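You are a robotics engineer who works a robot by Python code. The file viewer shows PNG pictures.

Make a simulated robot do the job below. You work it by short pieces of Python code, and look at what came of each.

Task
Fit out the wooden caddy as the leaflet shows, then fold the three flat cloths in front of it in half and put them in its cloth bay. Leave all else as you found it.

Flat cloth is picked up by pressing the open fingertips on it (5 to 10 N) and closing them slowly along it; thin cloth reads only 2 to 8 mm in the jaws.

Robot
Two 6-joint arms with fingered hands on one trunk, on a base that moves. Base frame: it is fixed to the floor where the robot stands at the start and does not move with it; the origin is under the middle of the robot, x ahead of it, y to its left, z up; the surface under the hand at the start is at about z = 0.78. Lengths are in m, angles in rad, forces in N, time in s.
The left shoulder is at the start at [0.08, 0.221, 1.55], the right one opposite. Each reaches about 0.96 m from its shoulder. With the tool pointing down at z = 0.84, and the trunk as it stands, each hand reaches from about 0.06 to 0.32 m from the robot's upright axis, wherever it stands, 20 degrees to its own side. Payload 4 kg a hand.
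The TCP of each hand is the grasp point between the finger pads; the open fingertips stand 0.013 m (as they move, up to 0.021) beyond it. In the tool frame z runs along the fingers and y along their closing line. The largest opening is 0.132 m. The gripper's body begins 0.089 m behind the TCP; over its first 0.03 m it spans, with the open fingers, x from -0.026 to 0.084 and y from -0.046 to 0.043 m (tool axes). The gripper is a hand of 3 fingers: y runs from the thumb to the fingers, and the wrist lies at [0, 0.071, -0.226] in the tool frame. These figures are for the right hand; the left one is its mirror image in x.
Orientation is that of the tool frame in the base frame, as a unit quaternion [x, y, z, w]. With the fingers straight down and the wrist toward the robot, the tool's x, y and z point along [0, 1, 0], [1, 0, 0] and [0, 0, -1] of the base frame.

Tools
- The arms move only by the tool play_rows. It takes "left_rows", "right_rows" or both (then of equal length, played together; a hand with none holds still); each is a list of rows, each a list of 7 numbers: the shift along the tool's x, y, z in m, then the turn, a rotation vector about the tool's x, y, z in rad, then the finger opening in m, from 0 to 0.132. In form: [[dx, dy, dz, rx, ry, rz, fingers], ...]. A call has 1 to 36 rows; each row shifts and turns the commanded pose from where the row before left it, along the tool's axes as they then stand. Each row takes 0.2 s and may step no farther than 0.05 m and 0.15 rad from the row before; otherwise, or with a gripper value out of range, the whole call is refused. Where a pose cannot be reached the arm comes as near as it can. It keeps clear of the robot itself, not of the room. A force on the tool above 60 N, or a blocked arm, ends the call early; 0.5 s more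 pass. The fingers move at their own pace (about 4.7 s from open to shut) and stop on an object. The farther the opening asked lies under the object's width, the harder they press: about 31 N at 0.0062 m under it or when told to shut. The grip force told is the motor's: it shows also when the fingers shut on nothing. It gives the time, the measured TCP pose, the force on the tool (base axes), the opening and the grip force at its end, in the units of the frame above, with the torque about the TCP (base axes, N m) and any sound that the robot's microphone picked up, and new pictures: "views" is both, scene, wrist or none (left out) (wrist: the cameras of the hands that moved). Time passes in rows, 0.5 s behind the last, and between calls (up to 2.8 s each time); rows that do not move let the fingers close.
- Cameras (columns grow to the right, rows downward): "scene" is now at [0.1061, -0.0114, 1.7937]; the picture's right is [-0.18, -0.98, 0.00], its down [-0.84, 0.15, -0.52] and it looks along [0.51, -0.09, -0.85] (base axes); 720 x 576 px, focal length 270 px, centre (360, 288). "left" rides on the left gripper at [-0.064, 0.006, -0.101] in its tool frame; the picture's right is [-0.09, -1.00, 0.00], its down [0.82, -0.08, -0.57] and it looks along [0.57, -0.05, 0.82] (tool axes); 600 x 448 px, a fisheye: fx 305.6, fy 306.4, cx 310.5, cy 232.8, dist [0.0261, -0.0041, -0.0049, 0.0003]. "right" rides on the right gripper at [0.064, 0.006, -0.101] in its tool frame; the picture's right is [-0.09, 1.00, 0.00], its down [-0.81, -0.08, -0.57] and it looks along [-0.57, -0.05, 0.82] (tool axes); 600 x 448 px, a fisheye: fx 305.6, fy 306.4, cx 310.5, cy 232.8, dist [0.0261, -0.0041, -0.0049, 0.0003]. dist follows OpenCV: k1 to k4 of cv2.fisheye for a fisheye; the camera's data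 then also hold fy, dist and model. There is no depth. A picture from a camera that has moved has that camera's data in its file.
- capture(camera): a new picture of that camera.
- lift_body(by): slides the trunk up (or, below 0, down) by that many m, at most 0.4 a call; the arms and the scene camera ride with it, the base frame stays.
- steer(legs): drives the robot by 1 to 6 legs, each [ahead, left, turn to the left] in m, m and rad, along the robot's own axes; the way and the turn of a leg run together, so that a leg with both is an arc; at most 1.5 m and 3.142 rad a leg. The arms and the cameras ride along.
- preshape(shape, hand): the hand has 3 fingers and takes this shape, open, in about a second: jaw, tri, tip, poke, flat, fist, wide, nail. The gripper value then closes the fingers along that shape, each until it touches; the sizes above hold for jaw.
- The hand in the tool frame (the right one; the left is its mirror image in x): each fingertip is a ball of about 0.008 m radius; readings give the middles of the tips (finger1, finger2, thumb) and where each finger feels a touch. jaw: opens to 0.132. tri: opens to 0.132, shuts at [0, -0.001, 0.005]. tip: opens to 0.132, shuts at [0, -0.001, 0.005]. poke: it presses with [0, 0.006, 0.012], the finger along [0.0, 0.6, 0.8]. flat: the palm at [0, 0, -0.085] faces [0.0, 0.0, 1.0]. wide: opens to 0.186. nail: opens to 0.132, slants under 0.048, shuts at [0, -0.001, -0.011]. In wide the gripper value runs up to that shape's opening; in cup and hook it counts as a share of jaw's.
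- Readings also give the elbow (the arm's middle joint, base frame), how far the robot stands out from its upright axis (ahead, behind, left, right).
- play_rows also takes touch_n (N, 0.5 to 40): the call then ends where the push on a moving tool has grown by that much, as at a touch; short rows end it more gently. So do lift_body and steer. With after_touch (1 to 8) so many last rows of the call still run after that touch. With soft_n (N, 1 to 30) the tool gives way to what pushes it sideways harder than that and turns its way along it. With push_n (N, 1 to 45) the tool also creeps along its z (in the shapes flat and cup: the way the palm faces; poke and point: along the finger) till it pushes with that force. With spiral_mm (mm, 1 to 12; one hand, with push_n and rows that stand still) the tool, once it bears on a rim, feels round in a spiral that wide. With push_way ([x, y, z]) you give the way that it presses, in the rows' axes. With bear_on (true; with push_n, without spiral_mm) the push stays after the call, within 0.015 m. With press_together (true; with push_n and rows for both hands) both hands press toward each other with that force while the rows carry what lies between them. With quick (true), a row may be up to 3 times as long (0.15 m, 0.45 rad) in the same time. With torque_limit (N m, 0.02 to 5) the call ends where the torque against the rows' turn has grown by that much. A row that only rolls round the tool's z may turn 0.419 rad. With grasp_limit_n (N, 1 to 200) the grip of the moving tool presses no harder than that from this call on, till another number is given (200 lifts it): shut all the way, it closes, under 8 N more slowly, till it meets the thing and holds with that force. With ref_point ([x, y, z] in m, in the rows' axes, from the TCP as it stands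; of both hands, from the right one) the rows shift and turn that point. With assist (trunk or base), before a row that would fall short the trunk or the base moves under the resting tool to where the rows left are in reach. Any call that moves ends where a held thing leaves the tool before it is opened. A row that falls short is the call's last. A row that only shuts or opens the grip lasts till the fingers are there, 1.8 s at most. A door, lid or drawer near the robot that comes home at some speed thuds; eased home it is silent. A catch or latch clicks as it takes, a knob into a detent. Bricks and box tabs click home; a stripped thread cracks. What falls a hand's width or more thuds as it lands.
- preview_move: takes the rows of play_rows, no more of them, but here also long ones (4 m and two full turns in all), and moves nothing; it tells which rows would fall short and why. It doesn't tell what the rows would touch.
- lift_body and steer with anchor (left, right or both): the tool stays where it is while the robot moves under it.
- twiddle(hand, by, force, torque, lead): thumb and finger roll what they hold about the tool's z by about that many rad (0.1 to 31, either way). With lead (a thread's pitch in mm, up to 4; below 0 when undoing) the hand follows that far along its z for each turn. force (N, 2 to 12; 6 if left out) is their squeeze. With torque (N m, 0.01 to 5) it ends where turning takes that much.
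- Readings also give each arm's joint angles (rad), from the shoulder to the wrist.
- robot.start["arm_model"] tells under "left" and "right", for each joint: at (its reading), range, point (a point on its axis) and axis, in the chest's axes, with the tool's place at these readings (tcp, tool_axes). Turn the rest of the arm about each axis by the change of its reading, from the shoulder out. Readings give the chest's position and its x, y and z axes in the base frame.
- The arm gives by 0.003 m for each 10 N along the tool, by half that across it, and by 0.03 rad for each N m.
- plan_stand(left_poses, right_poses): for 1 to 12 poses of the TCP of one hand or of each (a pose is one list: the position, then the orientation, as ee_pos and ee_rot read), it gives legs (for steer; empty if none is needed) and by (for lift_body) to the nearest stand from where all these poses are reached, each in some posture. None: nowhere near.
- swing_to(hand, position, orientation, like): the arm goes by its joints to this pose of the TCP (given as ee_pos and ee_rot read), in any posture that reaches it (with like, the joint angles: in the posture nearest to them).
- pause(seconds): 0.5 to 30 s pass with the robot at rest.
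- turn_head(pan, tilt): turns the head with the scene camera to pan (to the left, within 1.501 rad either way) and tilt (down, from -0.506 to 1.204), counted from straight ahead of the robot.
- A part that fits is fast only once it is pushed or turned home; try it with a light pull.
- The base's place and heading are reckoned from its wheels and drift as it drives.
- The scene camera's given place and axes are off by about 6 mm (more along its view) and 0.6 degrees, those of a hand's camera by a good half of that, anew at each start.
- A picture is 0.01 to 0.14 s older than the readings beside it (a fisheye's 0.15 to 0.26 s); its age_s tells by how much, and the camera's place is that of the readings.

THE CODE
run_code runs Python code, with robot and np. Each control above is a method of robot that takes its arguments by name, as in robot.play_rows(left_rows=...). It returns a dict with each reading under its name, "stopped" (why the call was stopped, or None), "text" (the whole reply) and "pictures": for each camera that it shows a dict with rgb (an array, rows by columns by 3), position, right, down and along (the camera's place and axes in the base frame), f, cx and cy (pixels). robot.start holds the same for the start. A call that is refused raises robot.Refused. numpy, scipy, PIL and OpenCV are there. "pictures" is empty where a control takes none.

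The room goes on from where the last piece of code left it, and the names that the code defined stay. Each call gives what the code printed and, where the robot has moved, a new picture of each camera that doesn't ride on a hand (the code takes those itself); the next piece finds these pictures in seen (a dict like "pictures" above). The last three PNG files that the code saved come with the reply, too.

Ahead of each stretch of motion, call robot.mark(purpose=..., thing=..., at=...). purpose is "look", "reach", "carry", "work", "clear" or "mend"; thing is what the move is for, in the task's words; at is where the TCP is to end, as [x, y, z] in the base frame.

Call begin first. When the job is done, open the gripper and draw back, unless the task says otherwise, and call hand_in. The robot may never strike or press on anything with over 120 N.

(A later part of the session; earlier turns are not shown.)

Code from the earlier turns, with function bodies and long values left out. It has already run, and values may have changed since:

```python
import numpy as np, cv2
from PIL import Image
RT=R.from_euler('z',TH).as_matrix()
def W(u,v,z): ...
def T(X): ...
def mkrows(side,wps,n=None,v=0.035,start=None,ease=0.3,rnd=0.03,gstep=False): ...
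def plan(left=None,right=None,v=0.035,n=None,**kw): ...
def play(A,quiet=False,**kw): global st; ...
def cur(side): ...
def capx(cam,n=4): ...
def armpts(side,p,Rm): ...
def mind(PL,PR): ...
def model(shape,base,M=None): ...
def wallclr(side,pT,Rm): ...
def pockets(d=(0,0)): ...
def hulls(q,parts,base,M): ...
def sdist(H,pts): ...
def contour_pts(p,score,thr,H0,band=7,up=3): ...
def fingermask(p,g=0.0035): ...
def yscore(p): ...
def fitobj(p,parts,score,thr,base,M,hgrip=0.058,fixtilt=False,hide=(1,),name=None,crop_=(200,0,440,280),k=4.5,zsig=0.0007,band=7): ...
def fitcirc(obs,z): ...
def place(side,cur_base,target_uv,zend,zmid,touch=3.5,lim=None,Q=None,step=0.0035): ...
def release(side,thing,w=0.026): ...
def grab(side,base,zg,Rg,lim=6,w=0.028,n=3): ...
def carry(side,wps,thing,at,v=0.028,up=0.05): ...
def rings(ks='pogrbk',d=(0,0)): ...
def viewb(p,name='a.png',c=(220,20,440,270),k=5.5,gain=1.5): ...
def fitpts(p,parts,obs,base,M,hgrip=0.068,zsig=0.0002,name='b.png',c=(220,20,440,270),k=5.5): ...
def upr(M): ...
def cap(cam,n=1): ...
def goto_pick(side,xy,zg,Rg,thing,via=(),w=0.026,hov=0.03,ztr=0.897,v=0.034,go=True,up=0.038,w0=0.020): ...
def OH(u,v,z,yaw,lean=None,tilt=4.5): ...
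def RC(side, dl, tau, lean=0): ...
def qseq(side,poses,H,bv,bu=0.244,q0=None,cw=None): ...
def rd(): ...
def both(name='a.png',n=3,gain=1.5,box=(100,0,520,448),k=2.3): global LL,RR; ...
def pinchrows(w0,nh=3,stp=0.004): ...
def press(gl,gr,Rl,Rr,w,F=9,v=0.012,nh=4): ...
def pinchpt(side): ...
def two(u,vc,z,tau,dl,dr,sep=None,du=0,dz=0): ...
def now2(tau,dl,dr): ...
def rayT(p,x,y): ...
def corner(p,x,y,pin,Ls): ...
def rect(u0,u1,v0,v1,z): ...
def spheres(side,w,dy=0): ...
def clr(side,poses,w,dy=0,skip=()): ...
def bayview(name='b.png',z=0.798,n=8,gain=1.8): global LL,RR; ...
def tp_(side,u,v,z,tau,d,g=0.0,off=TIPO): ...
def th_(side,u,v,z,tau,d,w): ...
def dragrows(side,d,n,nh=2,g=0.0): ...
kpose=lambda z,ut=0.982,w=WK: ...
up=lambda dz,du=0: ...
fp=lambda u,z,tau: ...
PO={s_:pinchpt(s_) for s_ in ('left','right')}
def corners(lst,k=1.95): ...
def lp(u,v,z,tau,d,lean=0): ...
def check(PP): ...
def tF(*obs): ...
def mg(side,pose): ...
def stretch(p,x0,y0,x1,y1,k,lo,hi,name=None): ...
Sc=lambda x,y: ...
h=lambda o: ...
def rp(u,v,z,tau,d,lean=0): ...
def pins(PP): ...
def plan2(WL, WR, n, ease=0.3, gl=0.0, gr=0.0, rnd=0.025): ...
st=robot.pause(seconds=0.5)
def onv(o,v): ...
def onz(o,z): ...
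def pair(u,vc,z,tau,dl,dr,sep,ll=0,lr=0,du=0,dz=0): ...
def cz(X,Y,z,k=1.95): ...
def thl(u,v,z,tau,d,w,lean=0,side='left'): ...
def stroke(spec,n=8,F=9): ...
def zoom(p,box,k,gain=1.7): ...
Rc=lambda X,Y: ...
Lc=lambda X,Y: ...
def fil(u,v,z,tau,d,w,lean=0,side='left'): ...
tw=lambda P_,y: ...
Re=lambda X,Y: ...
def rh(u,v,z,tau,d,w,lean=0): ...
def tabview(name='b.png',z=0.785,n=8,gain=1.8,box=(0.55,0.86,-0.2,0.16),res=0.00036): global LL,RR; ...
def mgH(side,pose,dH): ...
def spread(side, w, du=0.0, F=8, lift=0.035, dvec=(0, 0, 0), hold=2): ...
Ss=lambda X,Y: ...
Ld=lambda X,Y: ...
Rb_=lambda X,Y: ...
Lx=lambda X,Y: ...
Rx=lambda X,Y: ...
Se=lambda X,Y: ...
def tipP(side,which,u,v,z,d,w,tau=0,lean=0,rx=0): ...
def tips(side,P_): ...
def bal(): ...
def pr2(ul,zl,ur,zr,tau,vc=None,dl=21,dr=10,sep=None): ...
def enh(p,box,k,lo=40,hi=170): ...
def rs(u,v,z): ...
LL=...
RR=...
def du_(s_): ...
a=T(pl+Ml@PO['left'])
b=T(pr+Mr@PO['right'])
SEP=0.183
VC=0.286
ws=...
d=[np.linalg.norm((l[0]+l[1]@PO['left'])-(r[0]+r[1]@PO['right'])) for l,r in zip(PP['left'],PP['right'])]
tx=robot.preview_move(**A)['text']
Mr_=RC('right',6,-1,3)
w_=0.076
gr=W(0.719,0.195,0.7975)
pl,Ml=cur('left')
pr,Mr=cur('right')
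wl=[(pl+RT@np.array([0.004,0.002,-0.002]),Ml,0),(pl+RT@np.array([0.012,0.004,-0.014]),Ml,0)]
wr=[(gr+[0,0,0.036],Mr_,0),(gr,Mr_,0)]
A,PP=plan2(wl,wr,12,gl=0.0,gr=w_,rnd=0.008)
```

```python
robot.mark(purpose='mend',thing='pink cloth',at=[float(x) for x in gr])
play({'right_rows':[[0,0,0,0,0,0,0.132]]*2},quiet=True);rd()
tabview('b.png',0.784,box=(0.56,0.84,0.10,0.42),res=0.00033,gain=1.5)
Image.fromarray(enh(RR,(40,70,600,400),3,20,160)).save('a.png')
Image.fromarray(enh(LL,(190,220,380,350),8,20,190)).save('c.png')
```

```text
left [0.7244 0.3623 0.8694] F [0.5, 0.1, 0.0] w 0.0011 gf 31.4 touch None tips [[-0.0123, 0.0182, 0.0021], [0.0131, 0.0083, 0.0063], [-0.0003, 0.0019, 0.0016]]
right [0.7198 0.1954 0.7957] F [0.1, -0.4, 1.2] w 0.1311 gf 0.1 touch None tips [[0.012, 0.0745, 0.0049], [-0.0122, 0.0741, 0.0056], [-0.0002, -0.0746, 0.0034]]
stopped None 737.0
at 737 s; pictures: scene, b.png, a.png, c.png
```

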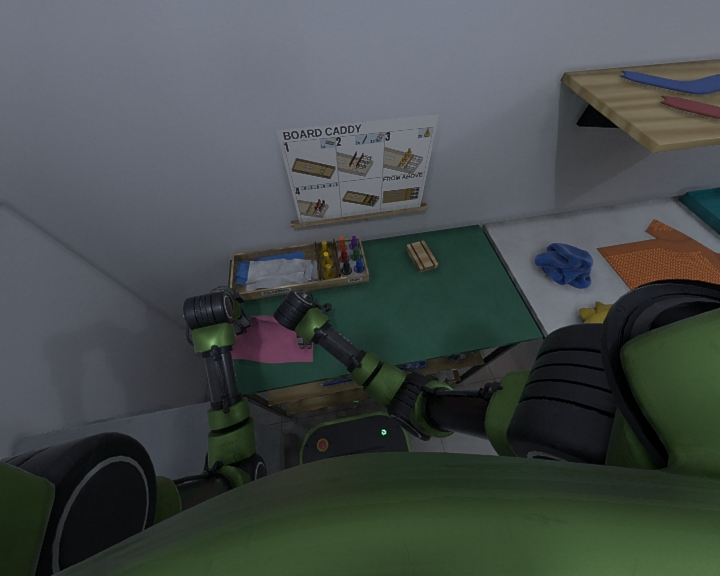

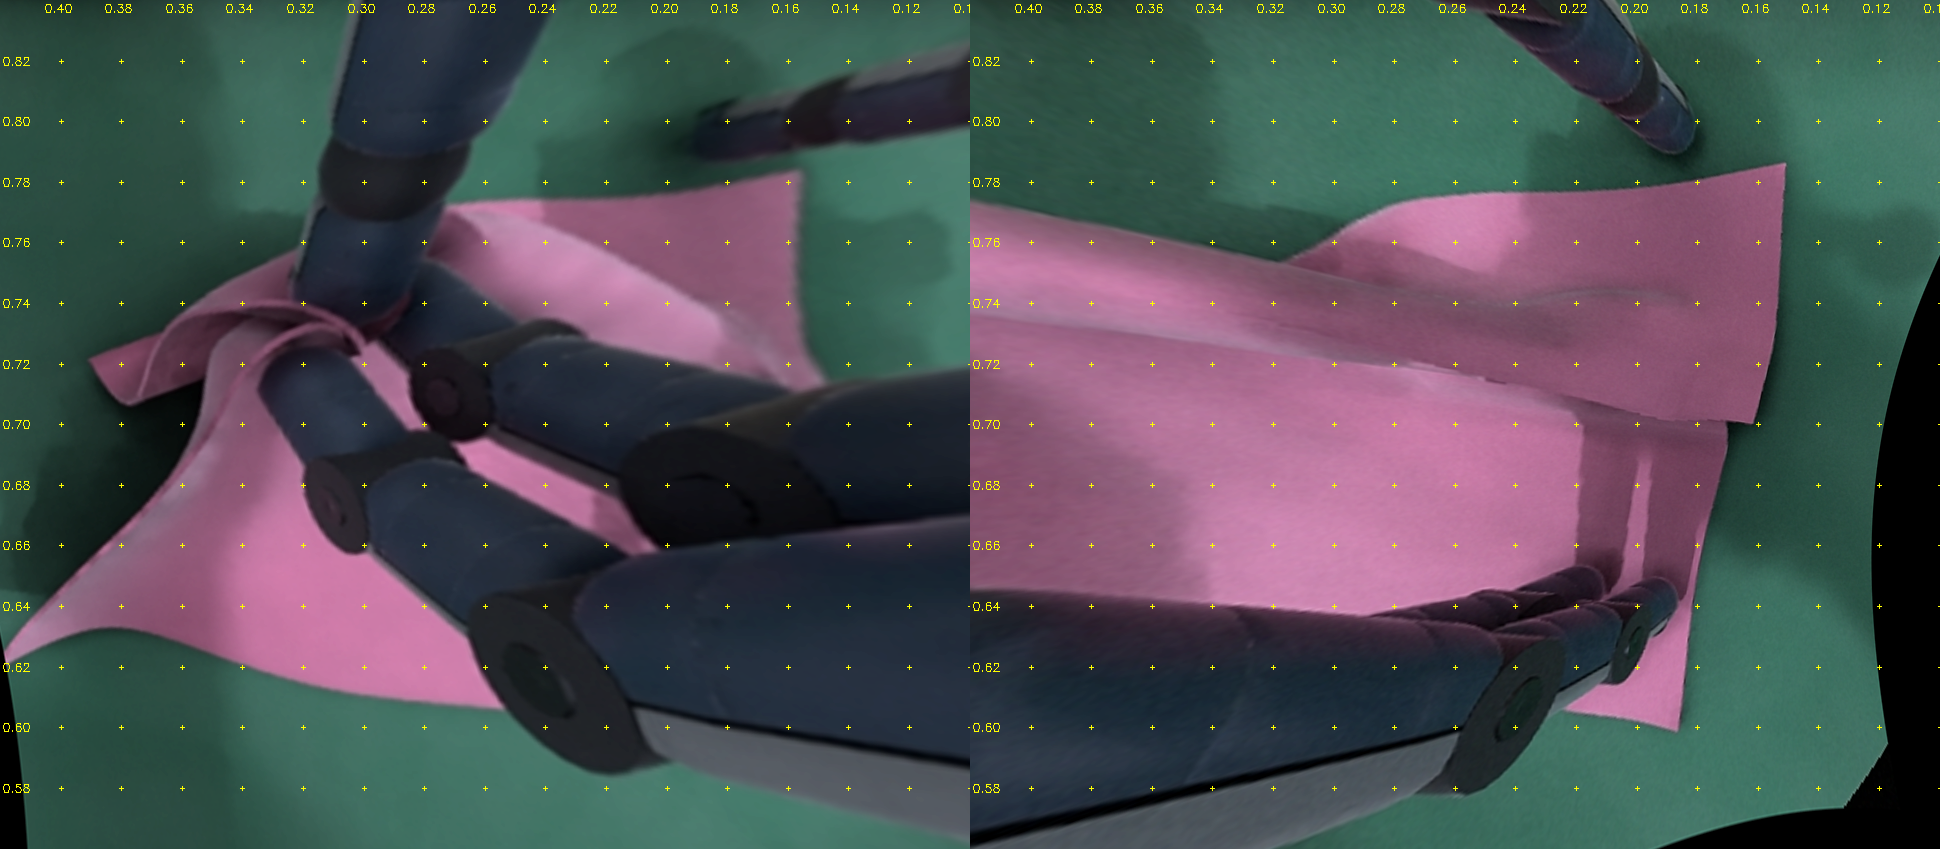

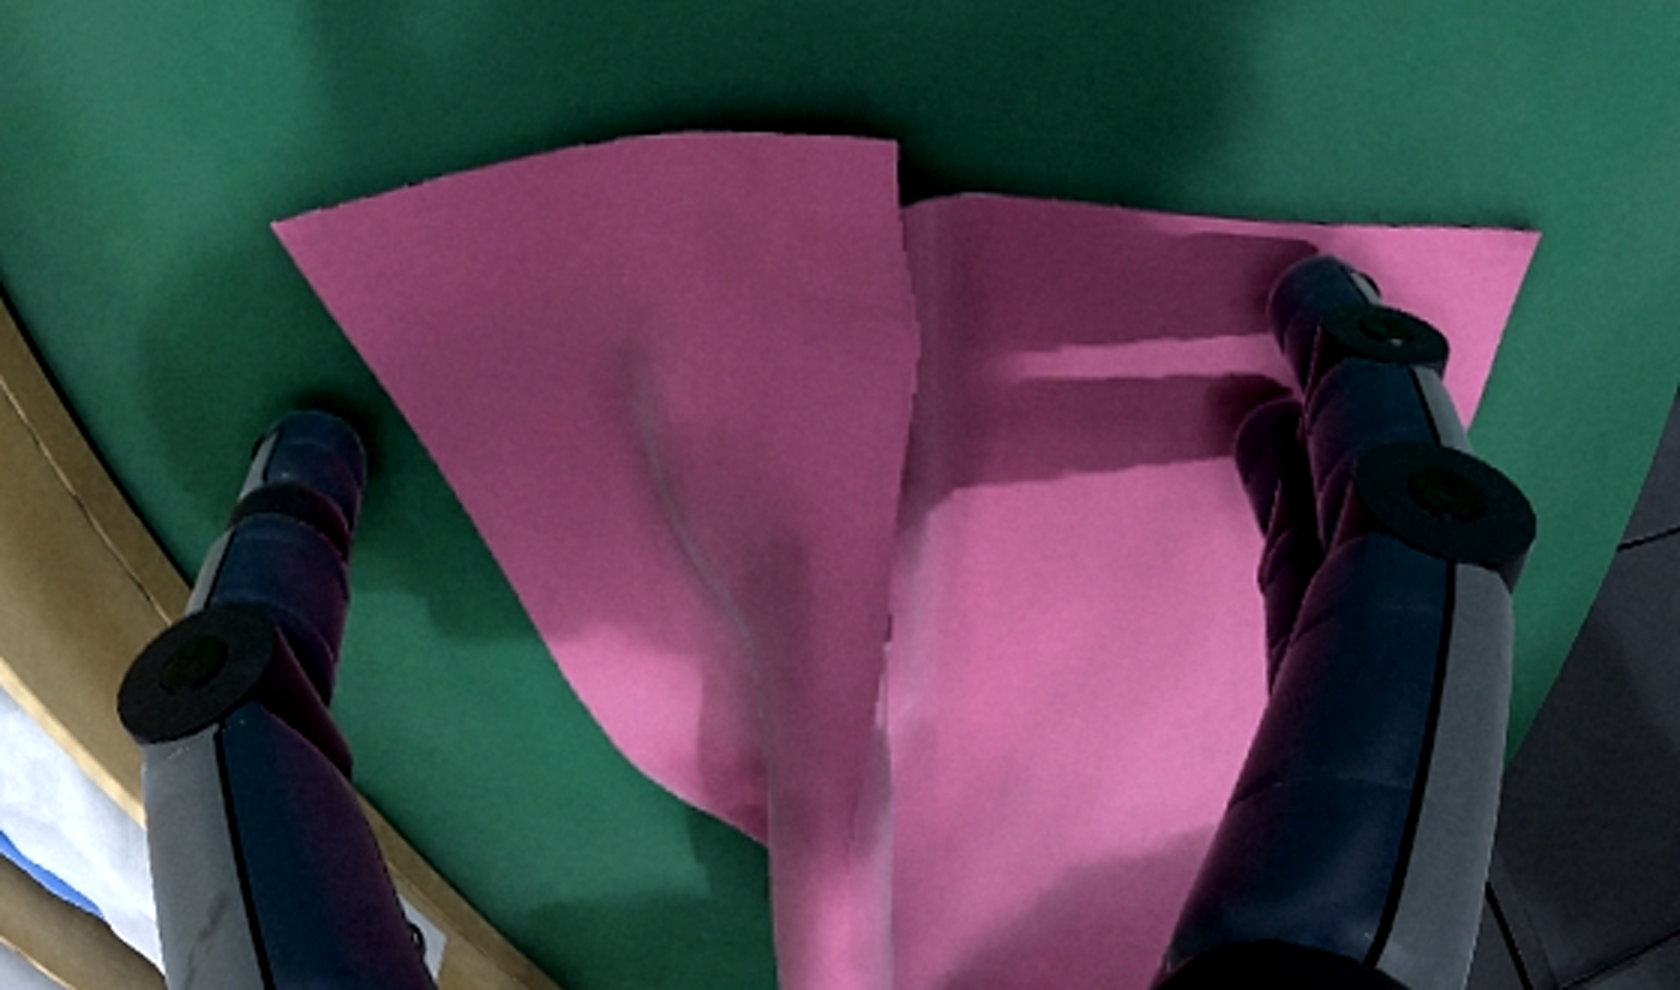

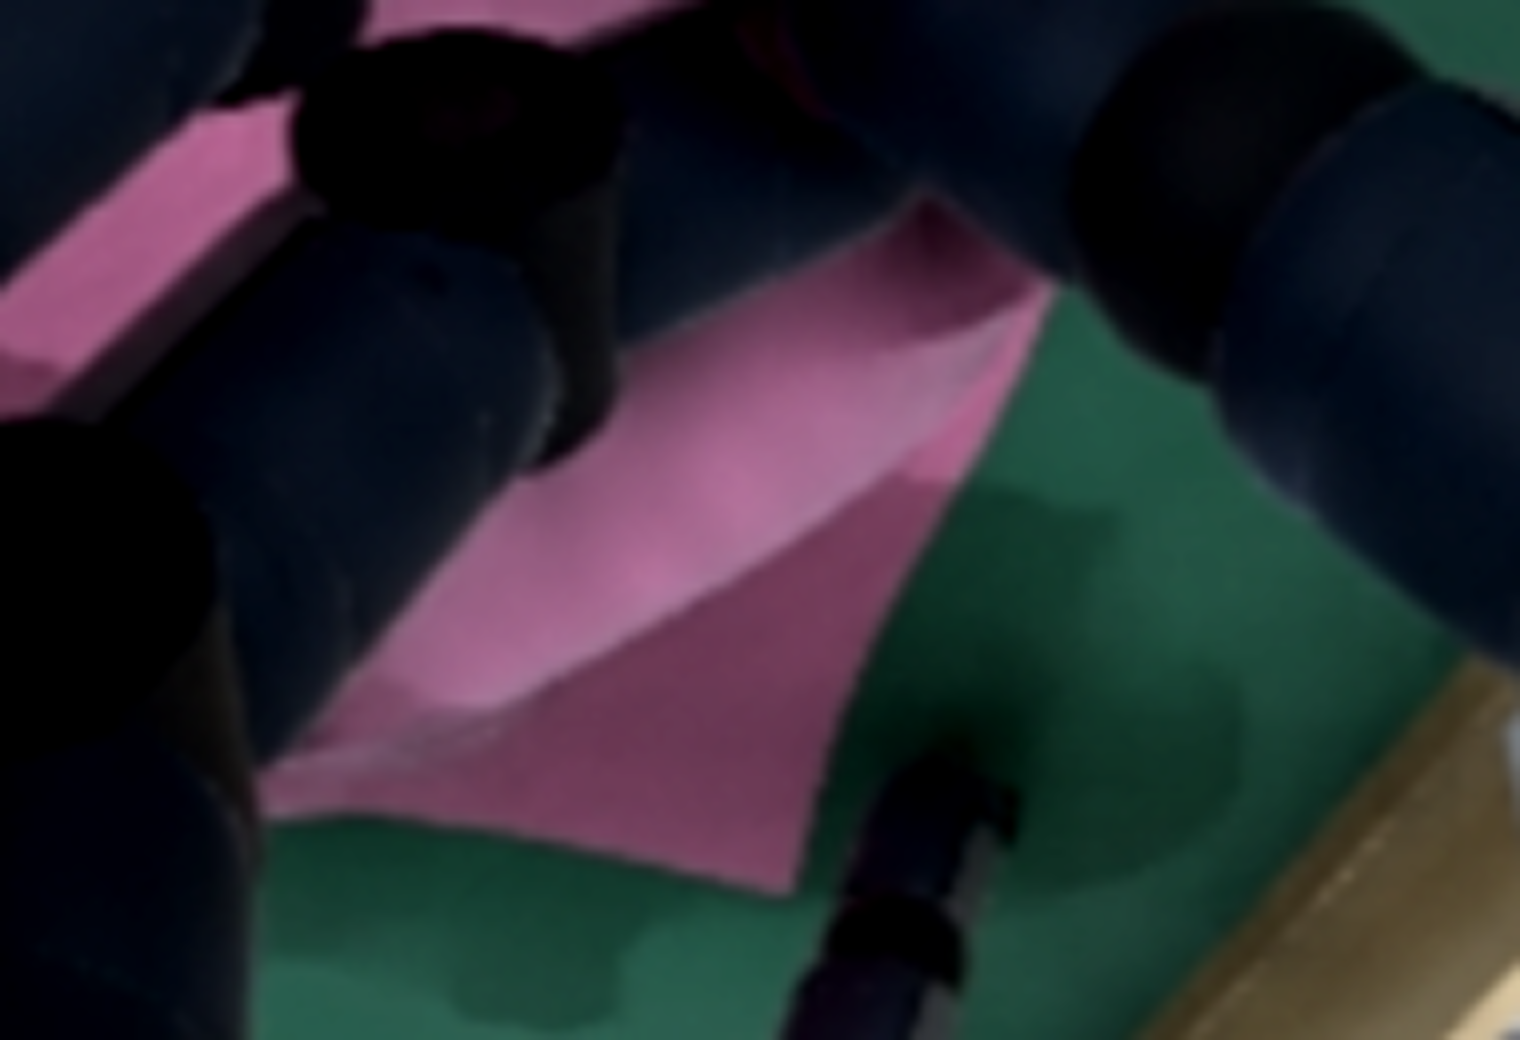

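```python
pr,Mr=cur('right')
Pa=thl(0.790,0.186,0.802,-3,6,0.132,3,'right');Pb=thl(0.770,0.180,0.801,-5,6,0.132,3,'right');Pc=thl(0.768,0.179,0.7915,-5,6,0.132,3,'right');Pd=thl(0.814,0.190,0.7915,-5,6,0.132,3,'right')
print(tips('right',Pc),tips('right',Pd),clr('right',[Pd[:2]],0.132))
A,PP=plan(right=[Pa,Pb,Pc],n=7,rnd=0.006)
for r_ in A['right_rows']: r_[6]=0.132
pl,Ml=cur('left');md=mind([(pl,Ml)]*8,PP['right']+[Pd[:2]]);print(md)
if md.min()>=0.14:
    robot.mark(purpose='mend',thing='pink cloth',at=[float(x) for x in Pd[0]])
    play(A,quiet=True)
    rows,_=mkrows('right',[Pd],10,start=Pc[:2])
    for r_ in rows: r_[6]=0.132
    play({'right_rows':[[0,0,0,0,0,0,0.132]]*2+rows},quiet=True,push_n=7);rd()
    tabview('b.png',0.784,box=(0.56,0.85,0.10,0.42),res=0.00033,gain=1.5)
    Image.fromarray(enh(RR,(40,70,600,400),3,20,160)).save('a.png')
    Image.fromarray(enh(LL,(190,220,400,360),7,20,190)).save('c.png')
```

```text
[[0.6185, 0.1828, 0.8029], [0.6211, 0.2066, 0.804], [0.768, 0.179, 0.7915]] [[0.6645, 0.1938, 0.8029], [0.6671, 0.2176, 0.804], [0.814, 0.19, 0.7915]] [('table', (0.001, 0)), ('front', (0.0066, 0)), ('floor', (0.0147, 0))]
right rows 7 min margin 0.61 at 4 end 0.63 [-0.74  0.16  0.    1.66 -0.44 -1.38 -2.28]
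[0.17 0.17 0.17 0.17 0.18 0.18 0.18 0.17]
left [0.7242 0.3621 0.8697] F [0.0, -0.7, 0.2] w 0.0011 gf 31.2 touch None tips [[-0.0123, 0.0182, 0.0021], [0.0131, 0.0083, 0.0063], [-0.0003, 0.0019, 0.0016]]
right [0.7383 0.1979 0.7983] F [-3.4, -2.1, 7.2] w 0.1309 gf 0.1 touch [None, None, [0.0001, -0.0751, 0.0118]] tips [[0.012, 0.0745, 0.0049], [-0.0122, 0.0741, 0.0056], [-0.0003, -0.0745, 0.004]]
stopped None 741.9
at 742 s; pictures: scene, b.png, a.png, c.png
```

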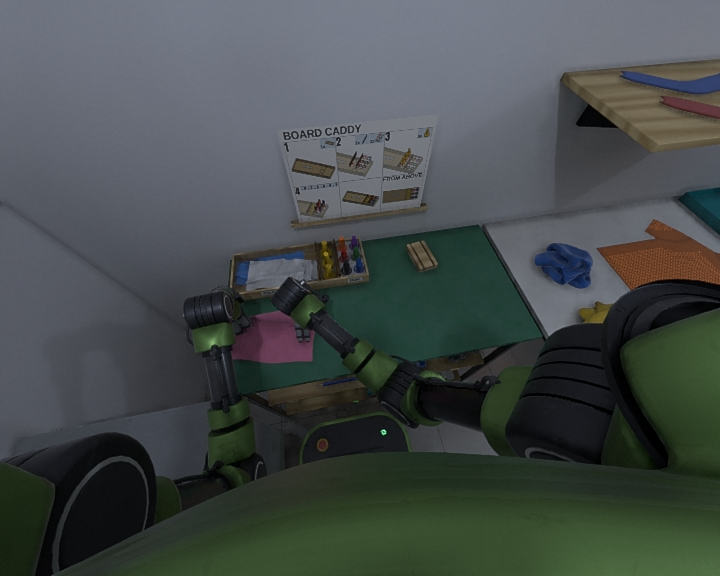

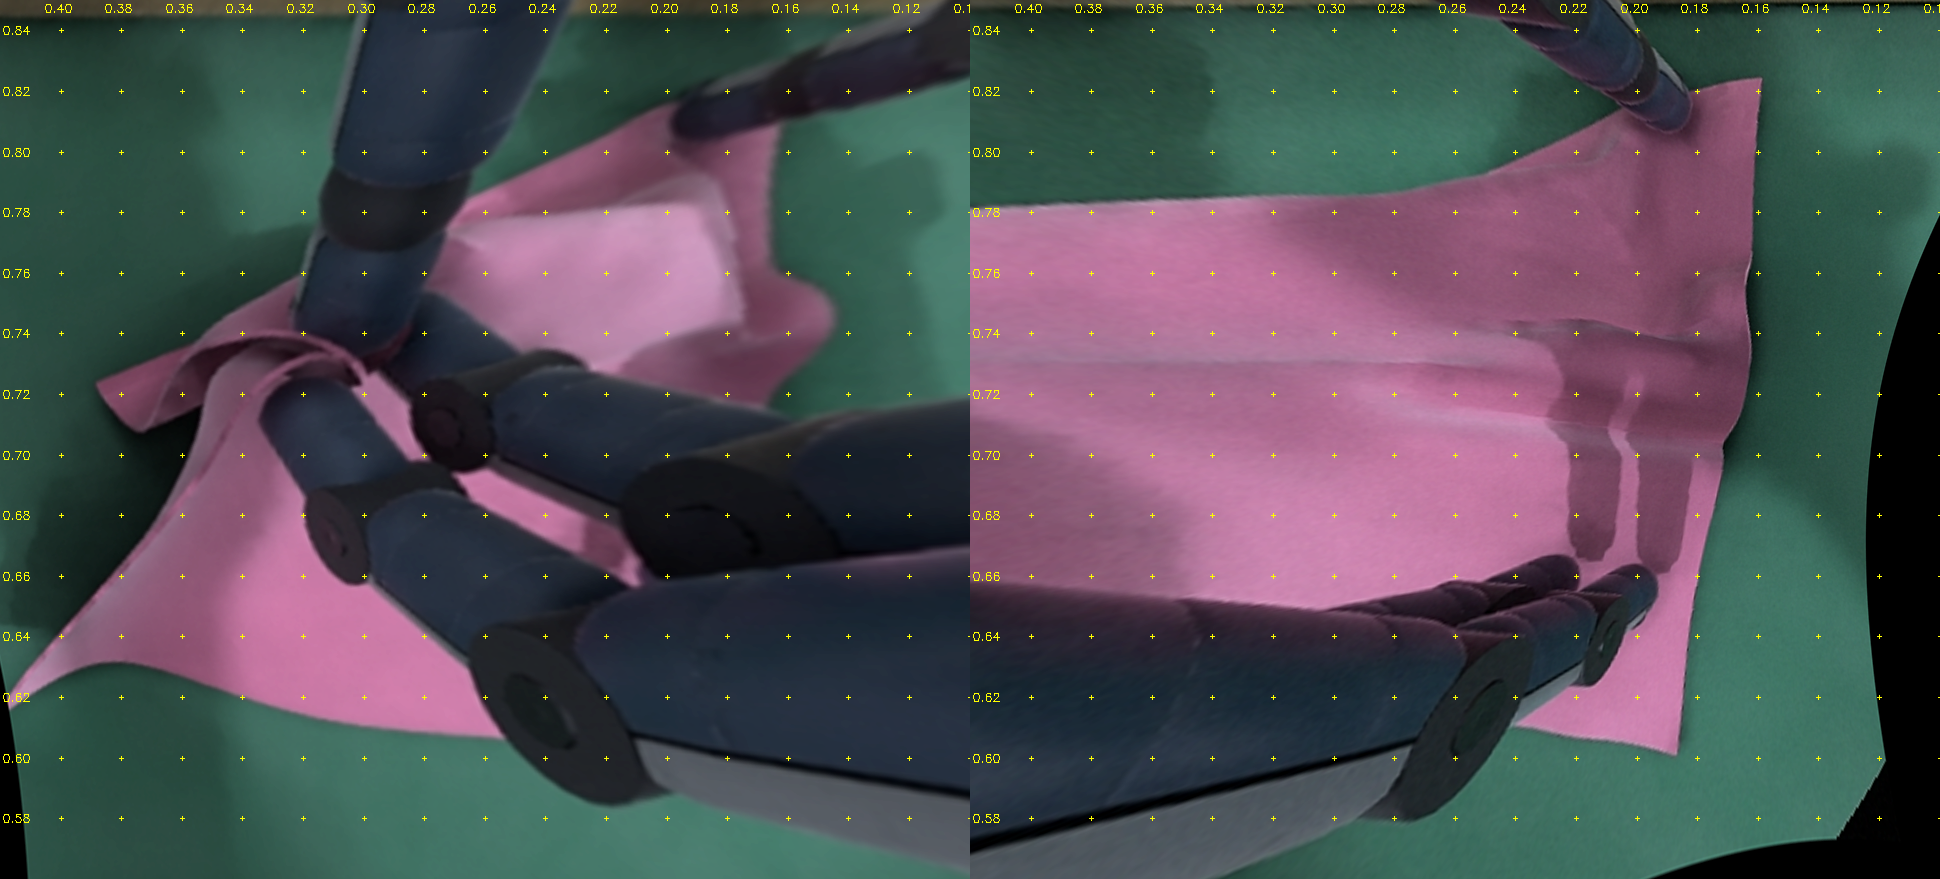

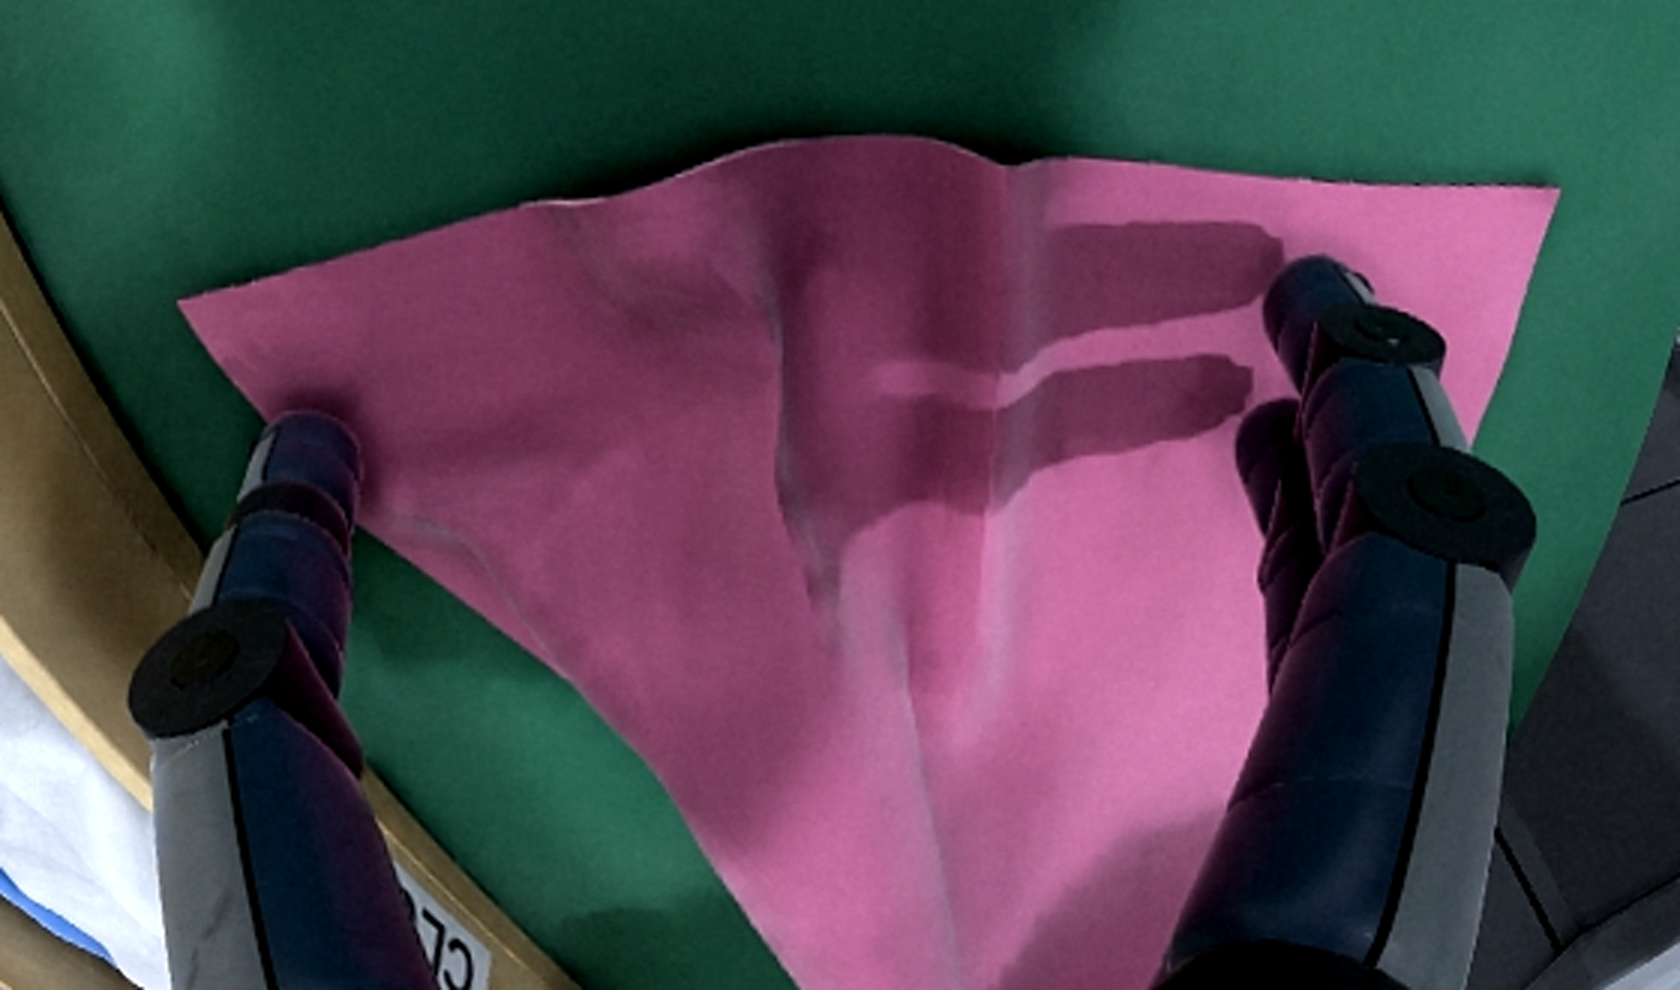

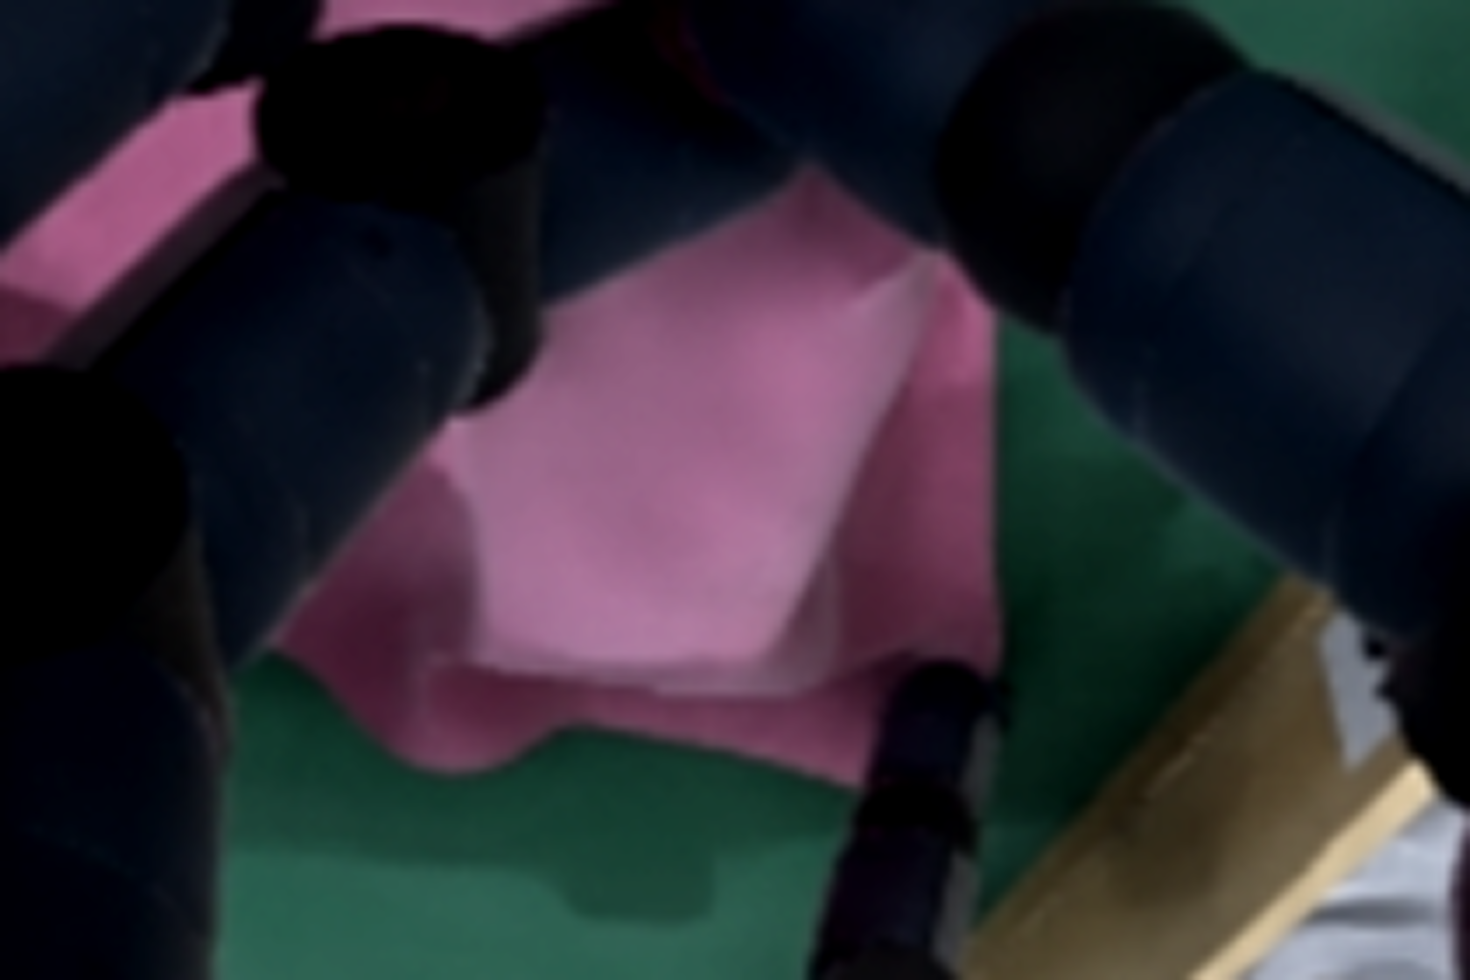

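```python
Mr_=RC('right',11,-1,3);w_=0.084
gr=W(0.7155,0.2025,0.7975);print(tips('right',(gr,Mr_,w_)))
pl,Ml=cur('left');pr,Mr=cur('right')
wr=[(pr+RT@np.array([-0.002,0,0.016]),Mr,0),(gr+RT@np.array([0.003,0,0.024]),Mr_,0),(gr,Mr_,0)]
wl=[(pl,Ml,0),(pl+RT@np.array([0,0.001,0.0]),Ml,0),(pl+RT@np.array([0,0.002,-0.004]),Ml,0)]
A,PP=plan2(wl,wr,16,gl=0.0,gr=w_,rnd=0.008)
for i in range(3): A['right_rows'][i][6]=0.132
check(PP);print([round(T(p_[0])[2],3) for p_ in PP['right']])
if mind(PP['left'],PP['right']).min()>=0.14:
    robot.mark(purpose='mend',thing='pink cloth',at=[float(x) for x in gr])
    play(A,quiet=True);rd()
    play({'right_rows':[[0,0,0,0,0,0,w_]]*4},quiet=True,push_n=9);rd();print(du_('right'))
    tabview('b.png',0.784,box=(0.56,0.85,0.10,0.42),res=0.00033,gain=1.5)
    Image.fromarray(enh(RR,(60,70,580,400),3,20,160)).save('a.png')
    Image.fromarray(enh(LL,(190,220,400,360),7,20,190)).save('c.png')
```

```text
[[0.6636, 0.2006, 0.7928], [0.6682, 0.2242, 0.794], [0.7655, 0.193, 0.7926]]
left [0.08 0.08 0.08 0.08 0.08 0.08 0.08 0.08 0.08 0.08 0.08 0.08 0.08 0.08 0.08 0.08] dq 0.0 [ 0.09 -0.11  0.    2.12 -0.09 -1.26 -2.92]
right [0.69 0.68 0.67 0.66 0.65 0.64 0.63 0.62 0.62 0.62 0.62 0.63 0.64 0.65 0.66 0.66] dq 0.02 [-0.77  0.21  0.    1.57 -0.54 -1.35 -2.15]
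arms [0.17 0.17 0.16 0.16 0.16 0.16 0.16 0.16 0.16 0.16 0.16 0.16 0.16 0.16 0.16 0.16]
[np.float64(0.8), np.float64(0.802), np.float64(0.806), np.float64(0.81), np.float64(0.814), np.float64(0.816), np.float64(0.818), np.float64(0.819), np.float64(0.82), np.float64(0.819), np.float64(0.816), np.float64(0.81), np.float64(0.805), np.float64(0.801), np.float64(0.799), np.float64(0.798)]
left [0.7239 0.3646 0.8658] F [0.1, -0.8, 0.4] w 0.0011 gf 31.2 touch None tips [[-0.0123, 0.0182, 0.0021], [0.0131, 0.0083, 0.0063], [-0.0003, 0.0019, 0.0016]]
right [0.7166 0.2026 0.7963] F [0.1, -0.4, 3.5] w 0.0851 gf 0.0 touch None tips [[0.0117, 0.049, 0.0055], [-0.0122, 0.0499, 0.006], [0.0001, -0.0495, 0.0052]]
stopped None 745.3
left [0.7234 0.3645 0.8659] F [0.2, -0.9, 0.5] w 0.0011 gf 30.7 touch None tips [[-0.0123, 0.0182, 0.0021], [0.0131, 0.0083, 0.0063], [-0.0003, 0.0019, 0.0016]]
right [0.716  0.2028 0.7949] F [-1.3, -1.2, 9.8] w 0.0838 gf 0.1 touch [None, None, [0.0049, -0.0558, 0.0136]] tips [[0.0121, 0.0499, 0.0048], [-0.0122, 0.0499, 0.006], [-0.0007, -0.0511, 0.0038]]
stopped None 746.7
0.04687966230573374
at 747 s; pictures: scene, b.png, a.png, c.png
```

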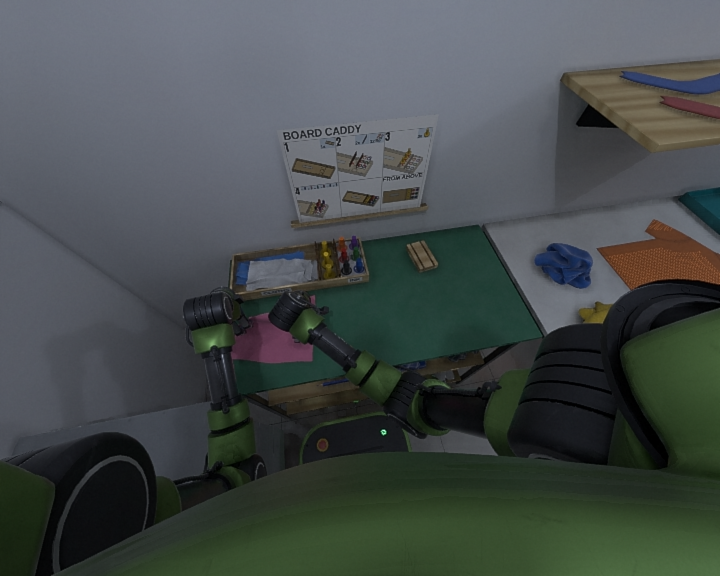

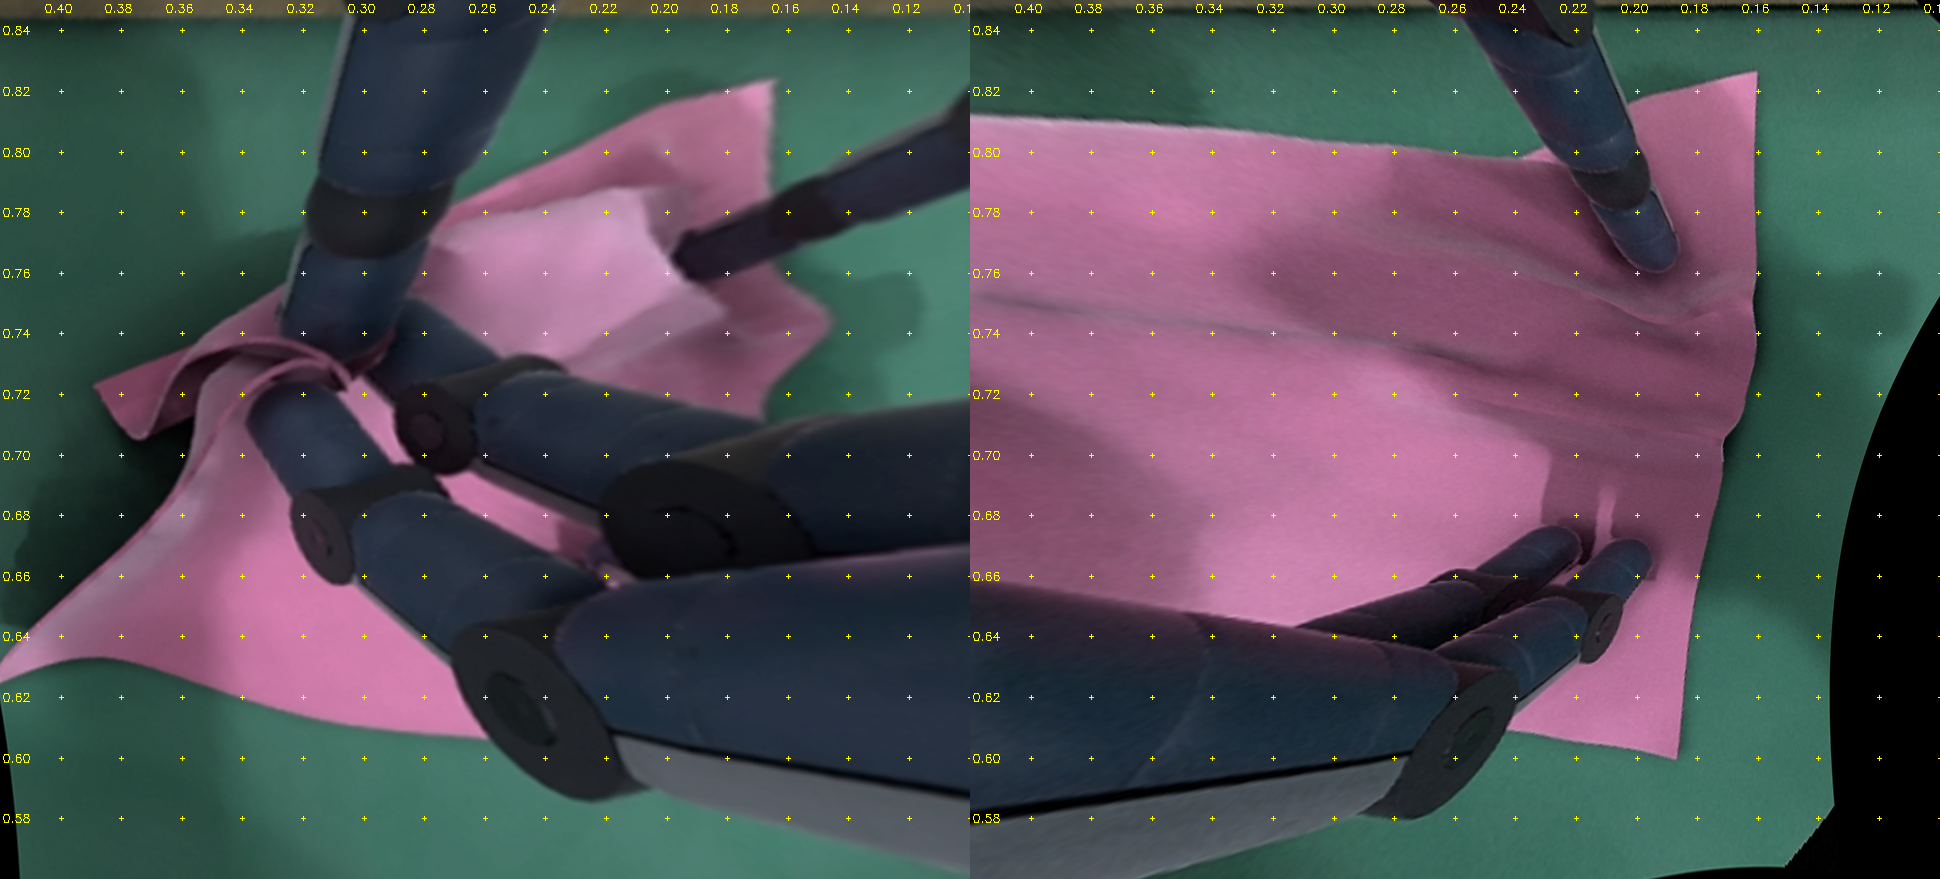

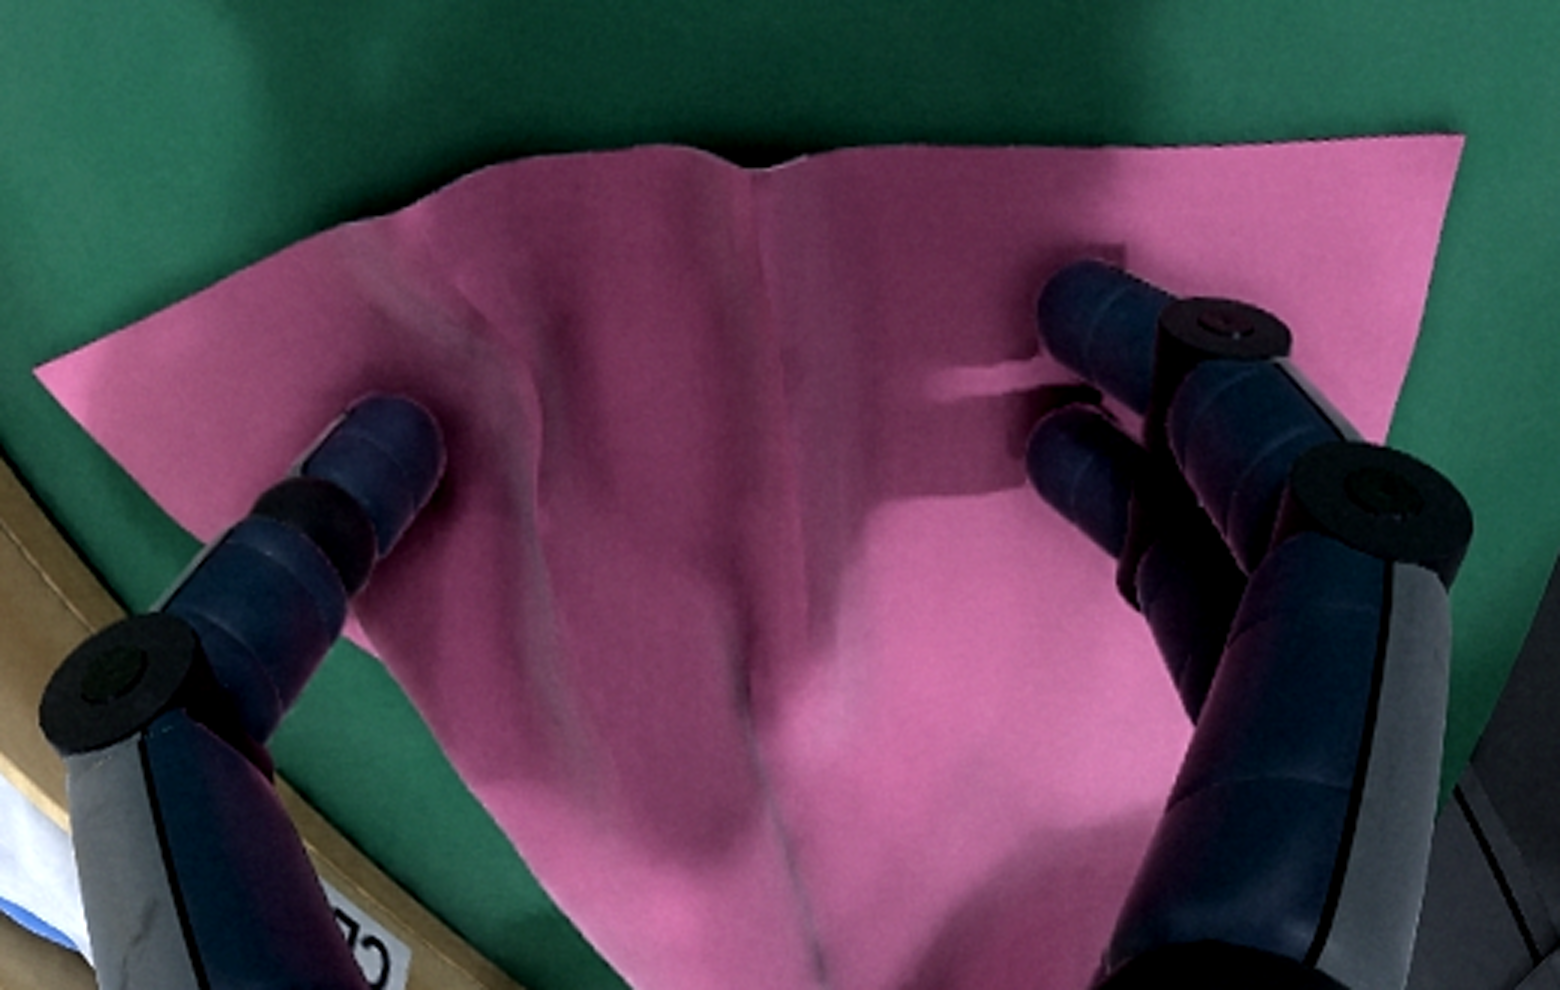

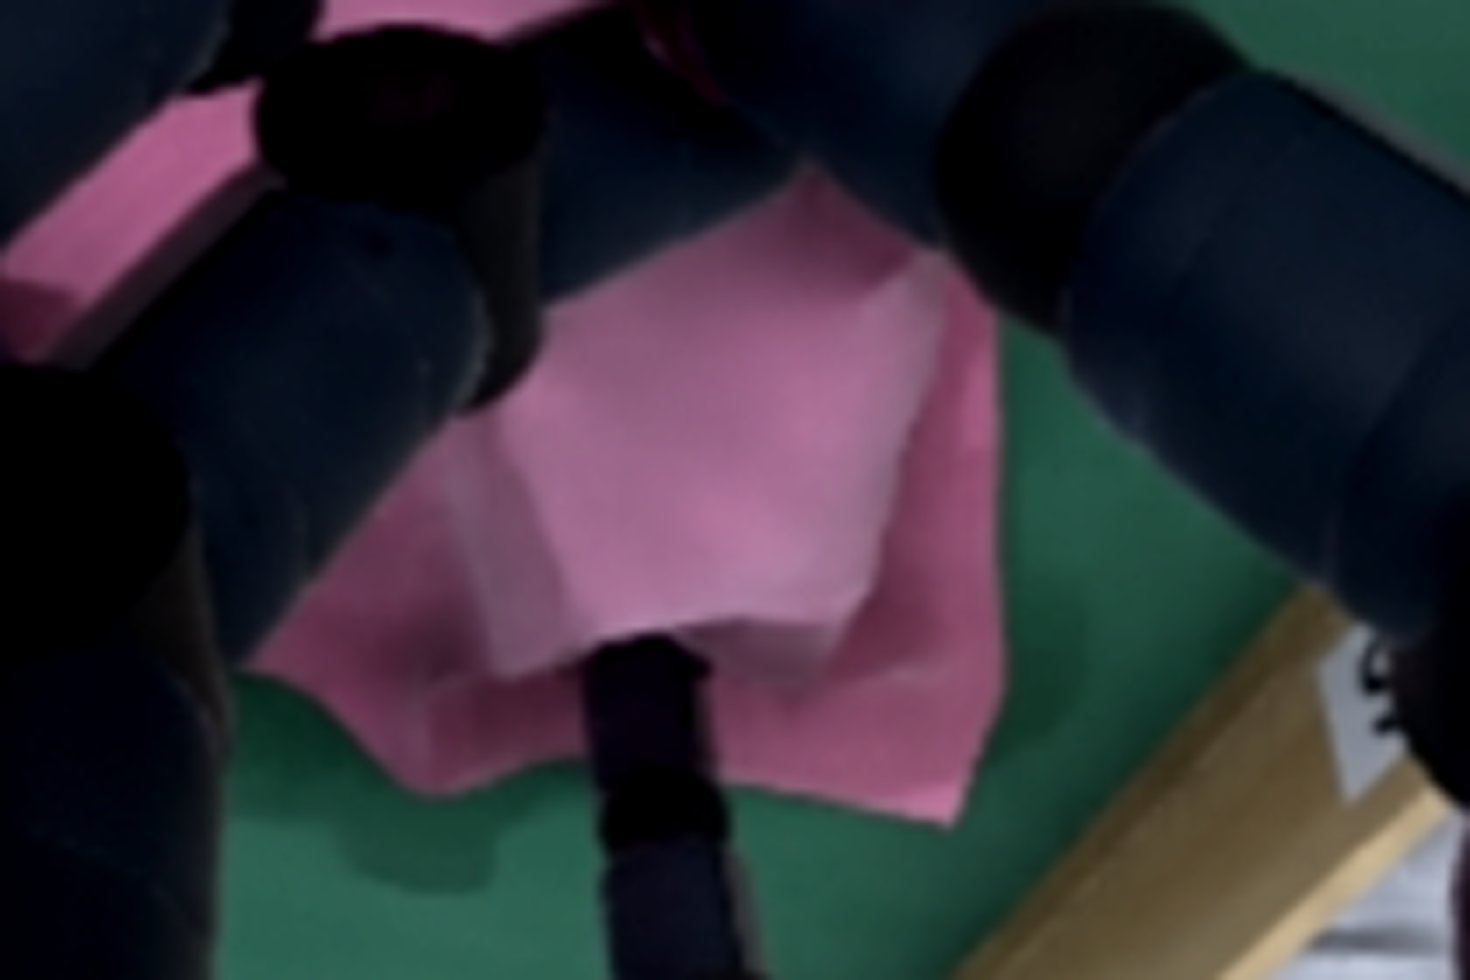

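```python
M=cur('right')[1];rv=M.T@(RT@np.array([0,-np.radians(1.0),0]))
z7=[0,0,0,0,0,0,w_]
robot.mark(purpose='work',thing='pink cloth',at=[float(x) for x in gr])
play({'right_rows':[[0,0,0]+[float(x) for x in rv]+[w_],z7,z7]},quiet=True,push_n=9);rd();print(du_('right'))
if abs(du_('right'))<0.03:
    z0=[0,0,0,0,0,0,0.0]
    play({'right_rows':[z0]*3},quiet=True);rd()
    tabview('b.png',0.784,box=(0.56,0.85,0.10,0.42),res=0.00033,gain=1.5)
    Image.fromarray(enh(RR,(100,70,540,400),3.5,20,160)).save('a.png')
    Image.fromarray(enh(LL,(190,220,400,360),7,20,190)).save('c.png')
```

```text
left [0.7237 0.3646 0.8658] F [0.2, -1.0, 0.7] w 0.0011 gf 31.1 touch None tips [[-0.0123, 0.0182, 0.0021], [0.0131, 0.0083, 0.0063], [-0.0003, 0.0019, 0.0016]]
right [0.7163 0.2028 0.7948] F [-1.6, -1.0, 8.8] w 0.084 gf 0.1 touch None tips [[0.0121, 0.0499, 0.0048], [-0.0122, 0.0499, 0.006], [-0.0007, -0.0511, 0.0038]]
stopped None 747.6
0.02071011641981649
left [0.7236 0.3645 0.8656] F [0.3, -1.4, -0.3] w 0.0009 gf 30.9 touch None tips [[-0.0123, 0.0182, 0.0021], [0.0131, 0.0083, 0.0063], [-0.0003, 0.0019, 0.0016]]
right [0.7156 0.2026 0.7924] F [-0.8, 0.4, 4.8] w 0.0156 gf 31.2 touch None tips [[0.0121, 0.0056, -0.0013], [-0.0131, -0.003, 0.002], [0.0007, -0.0151, 0.002]]
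stopped None 751.7
at 752 s; pictures: scene, b.png, a.png, c.png
```

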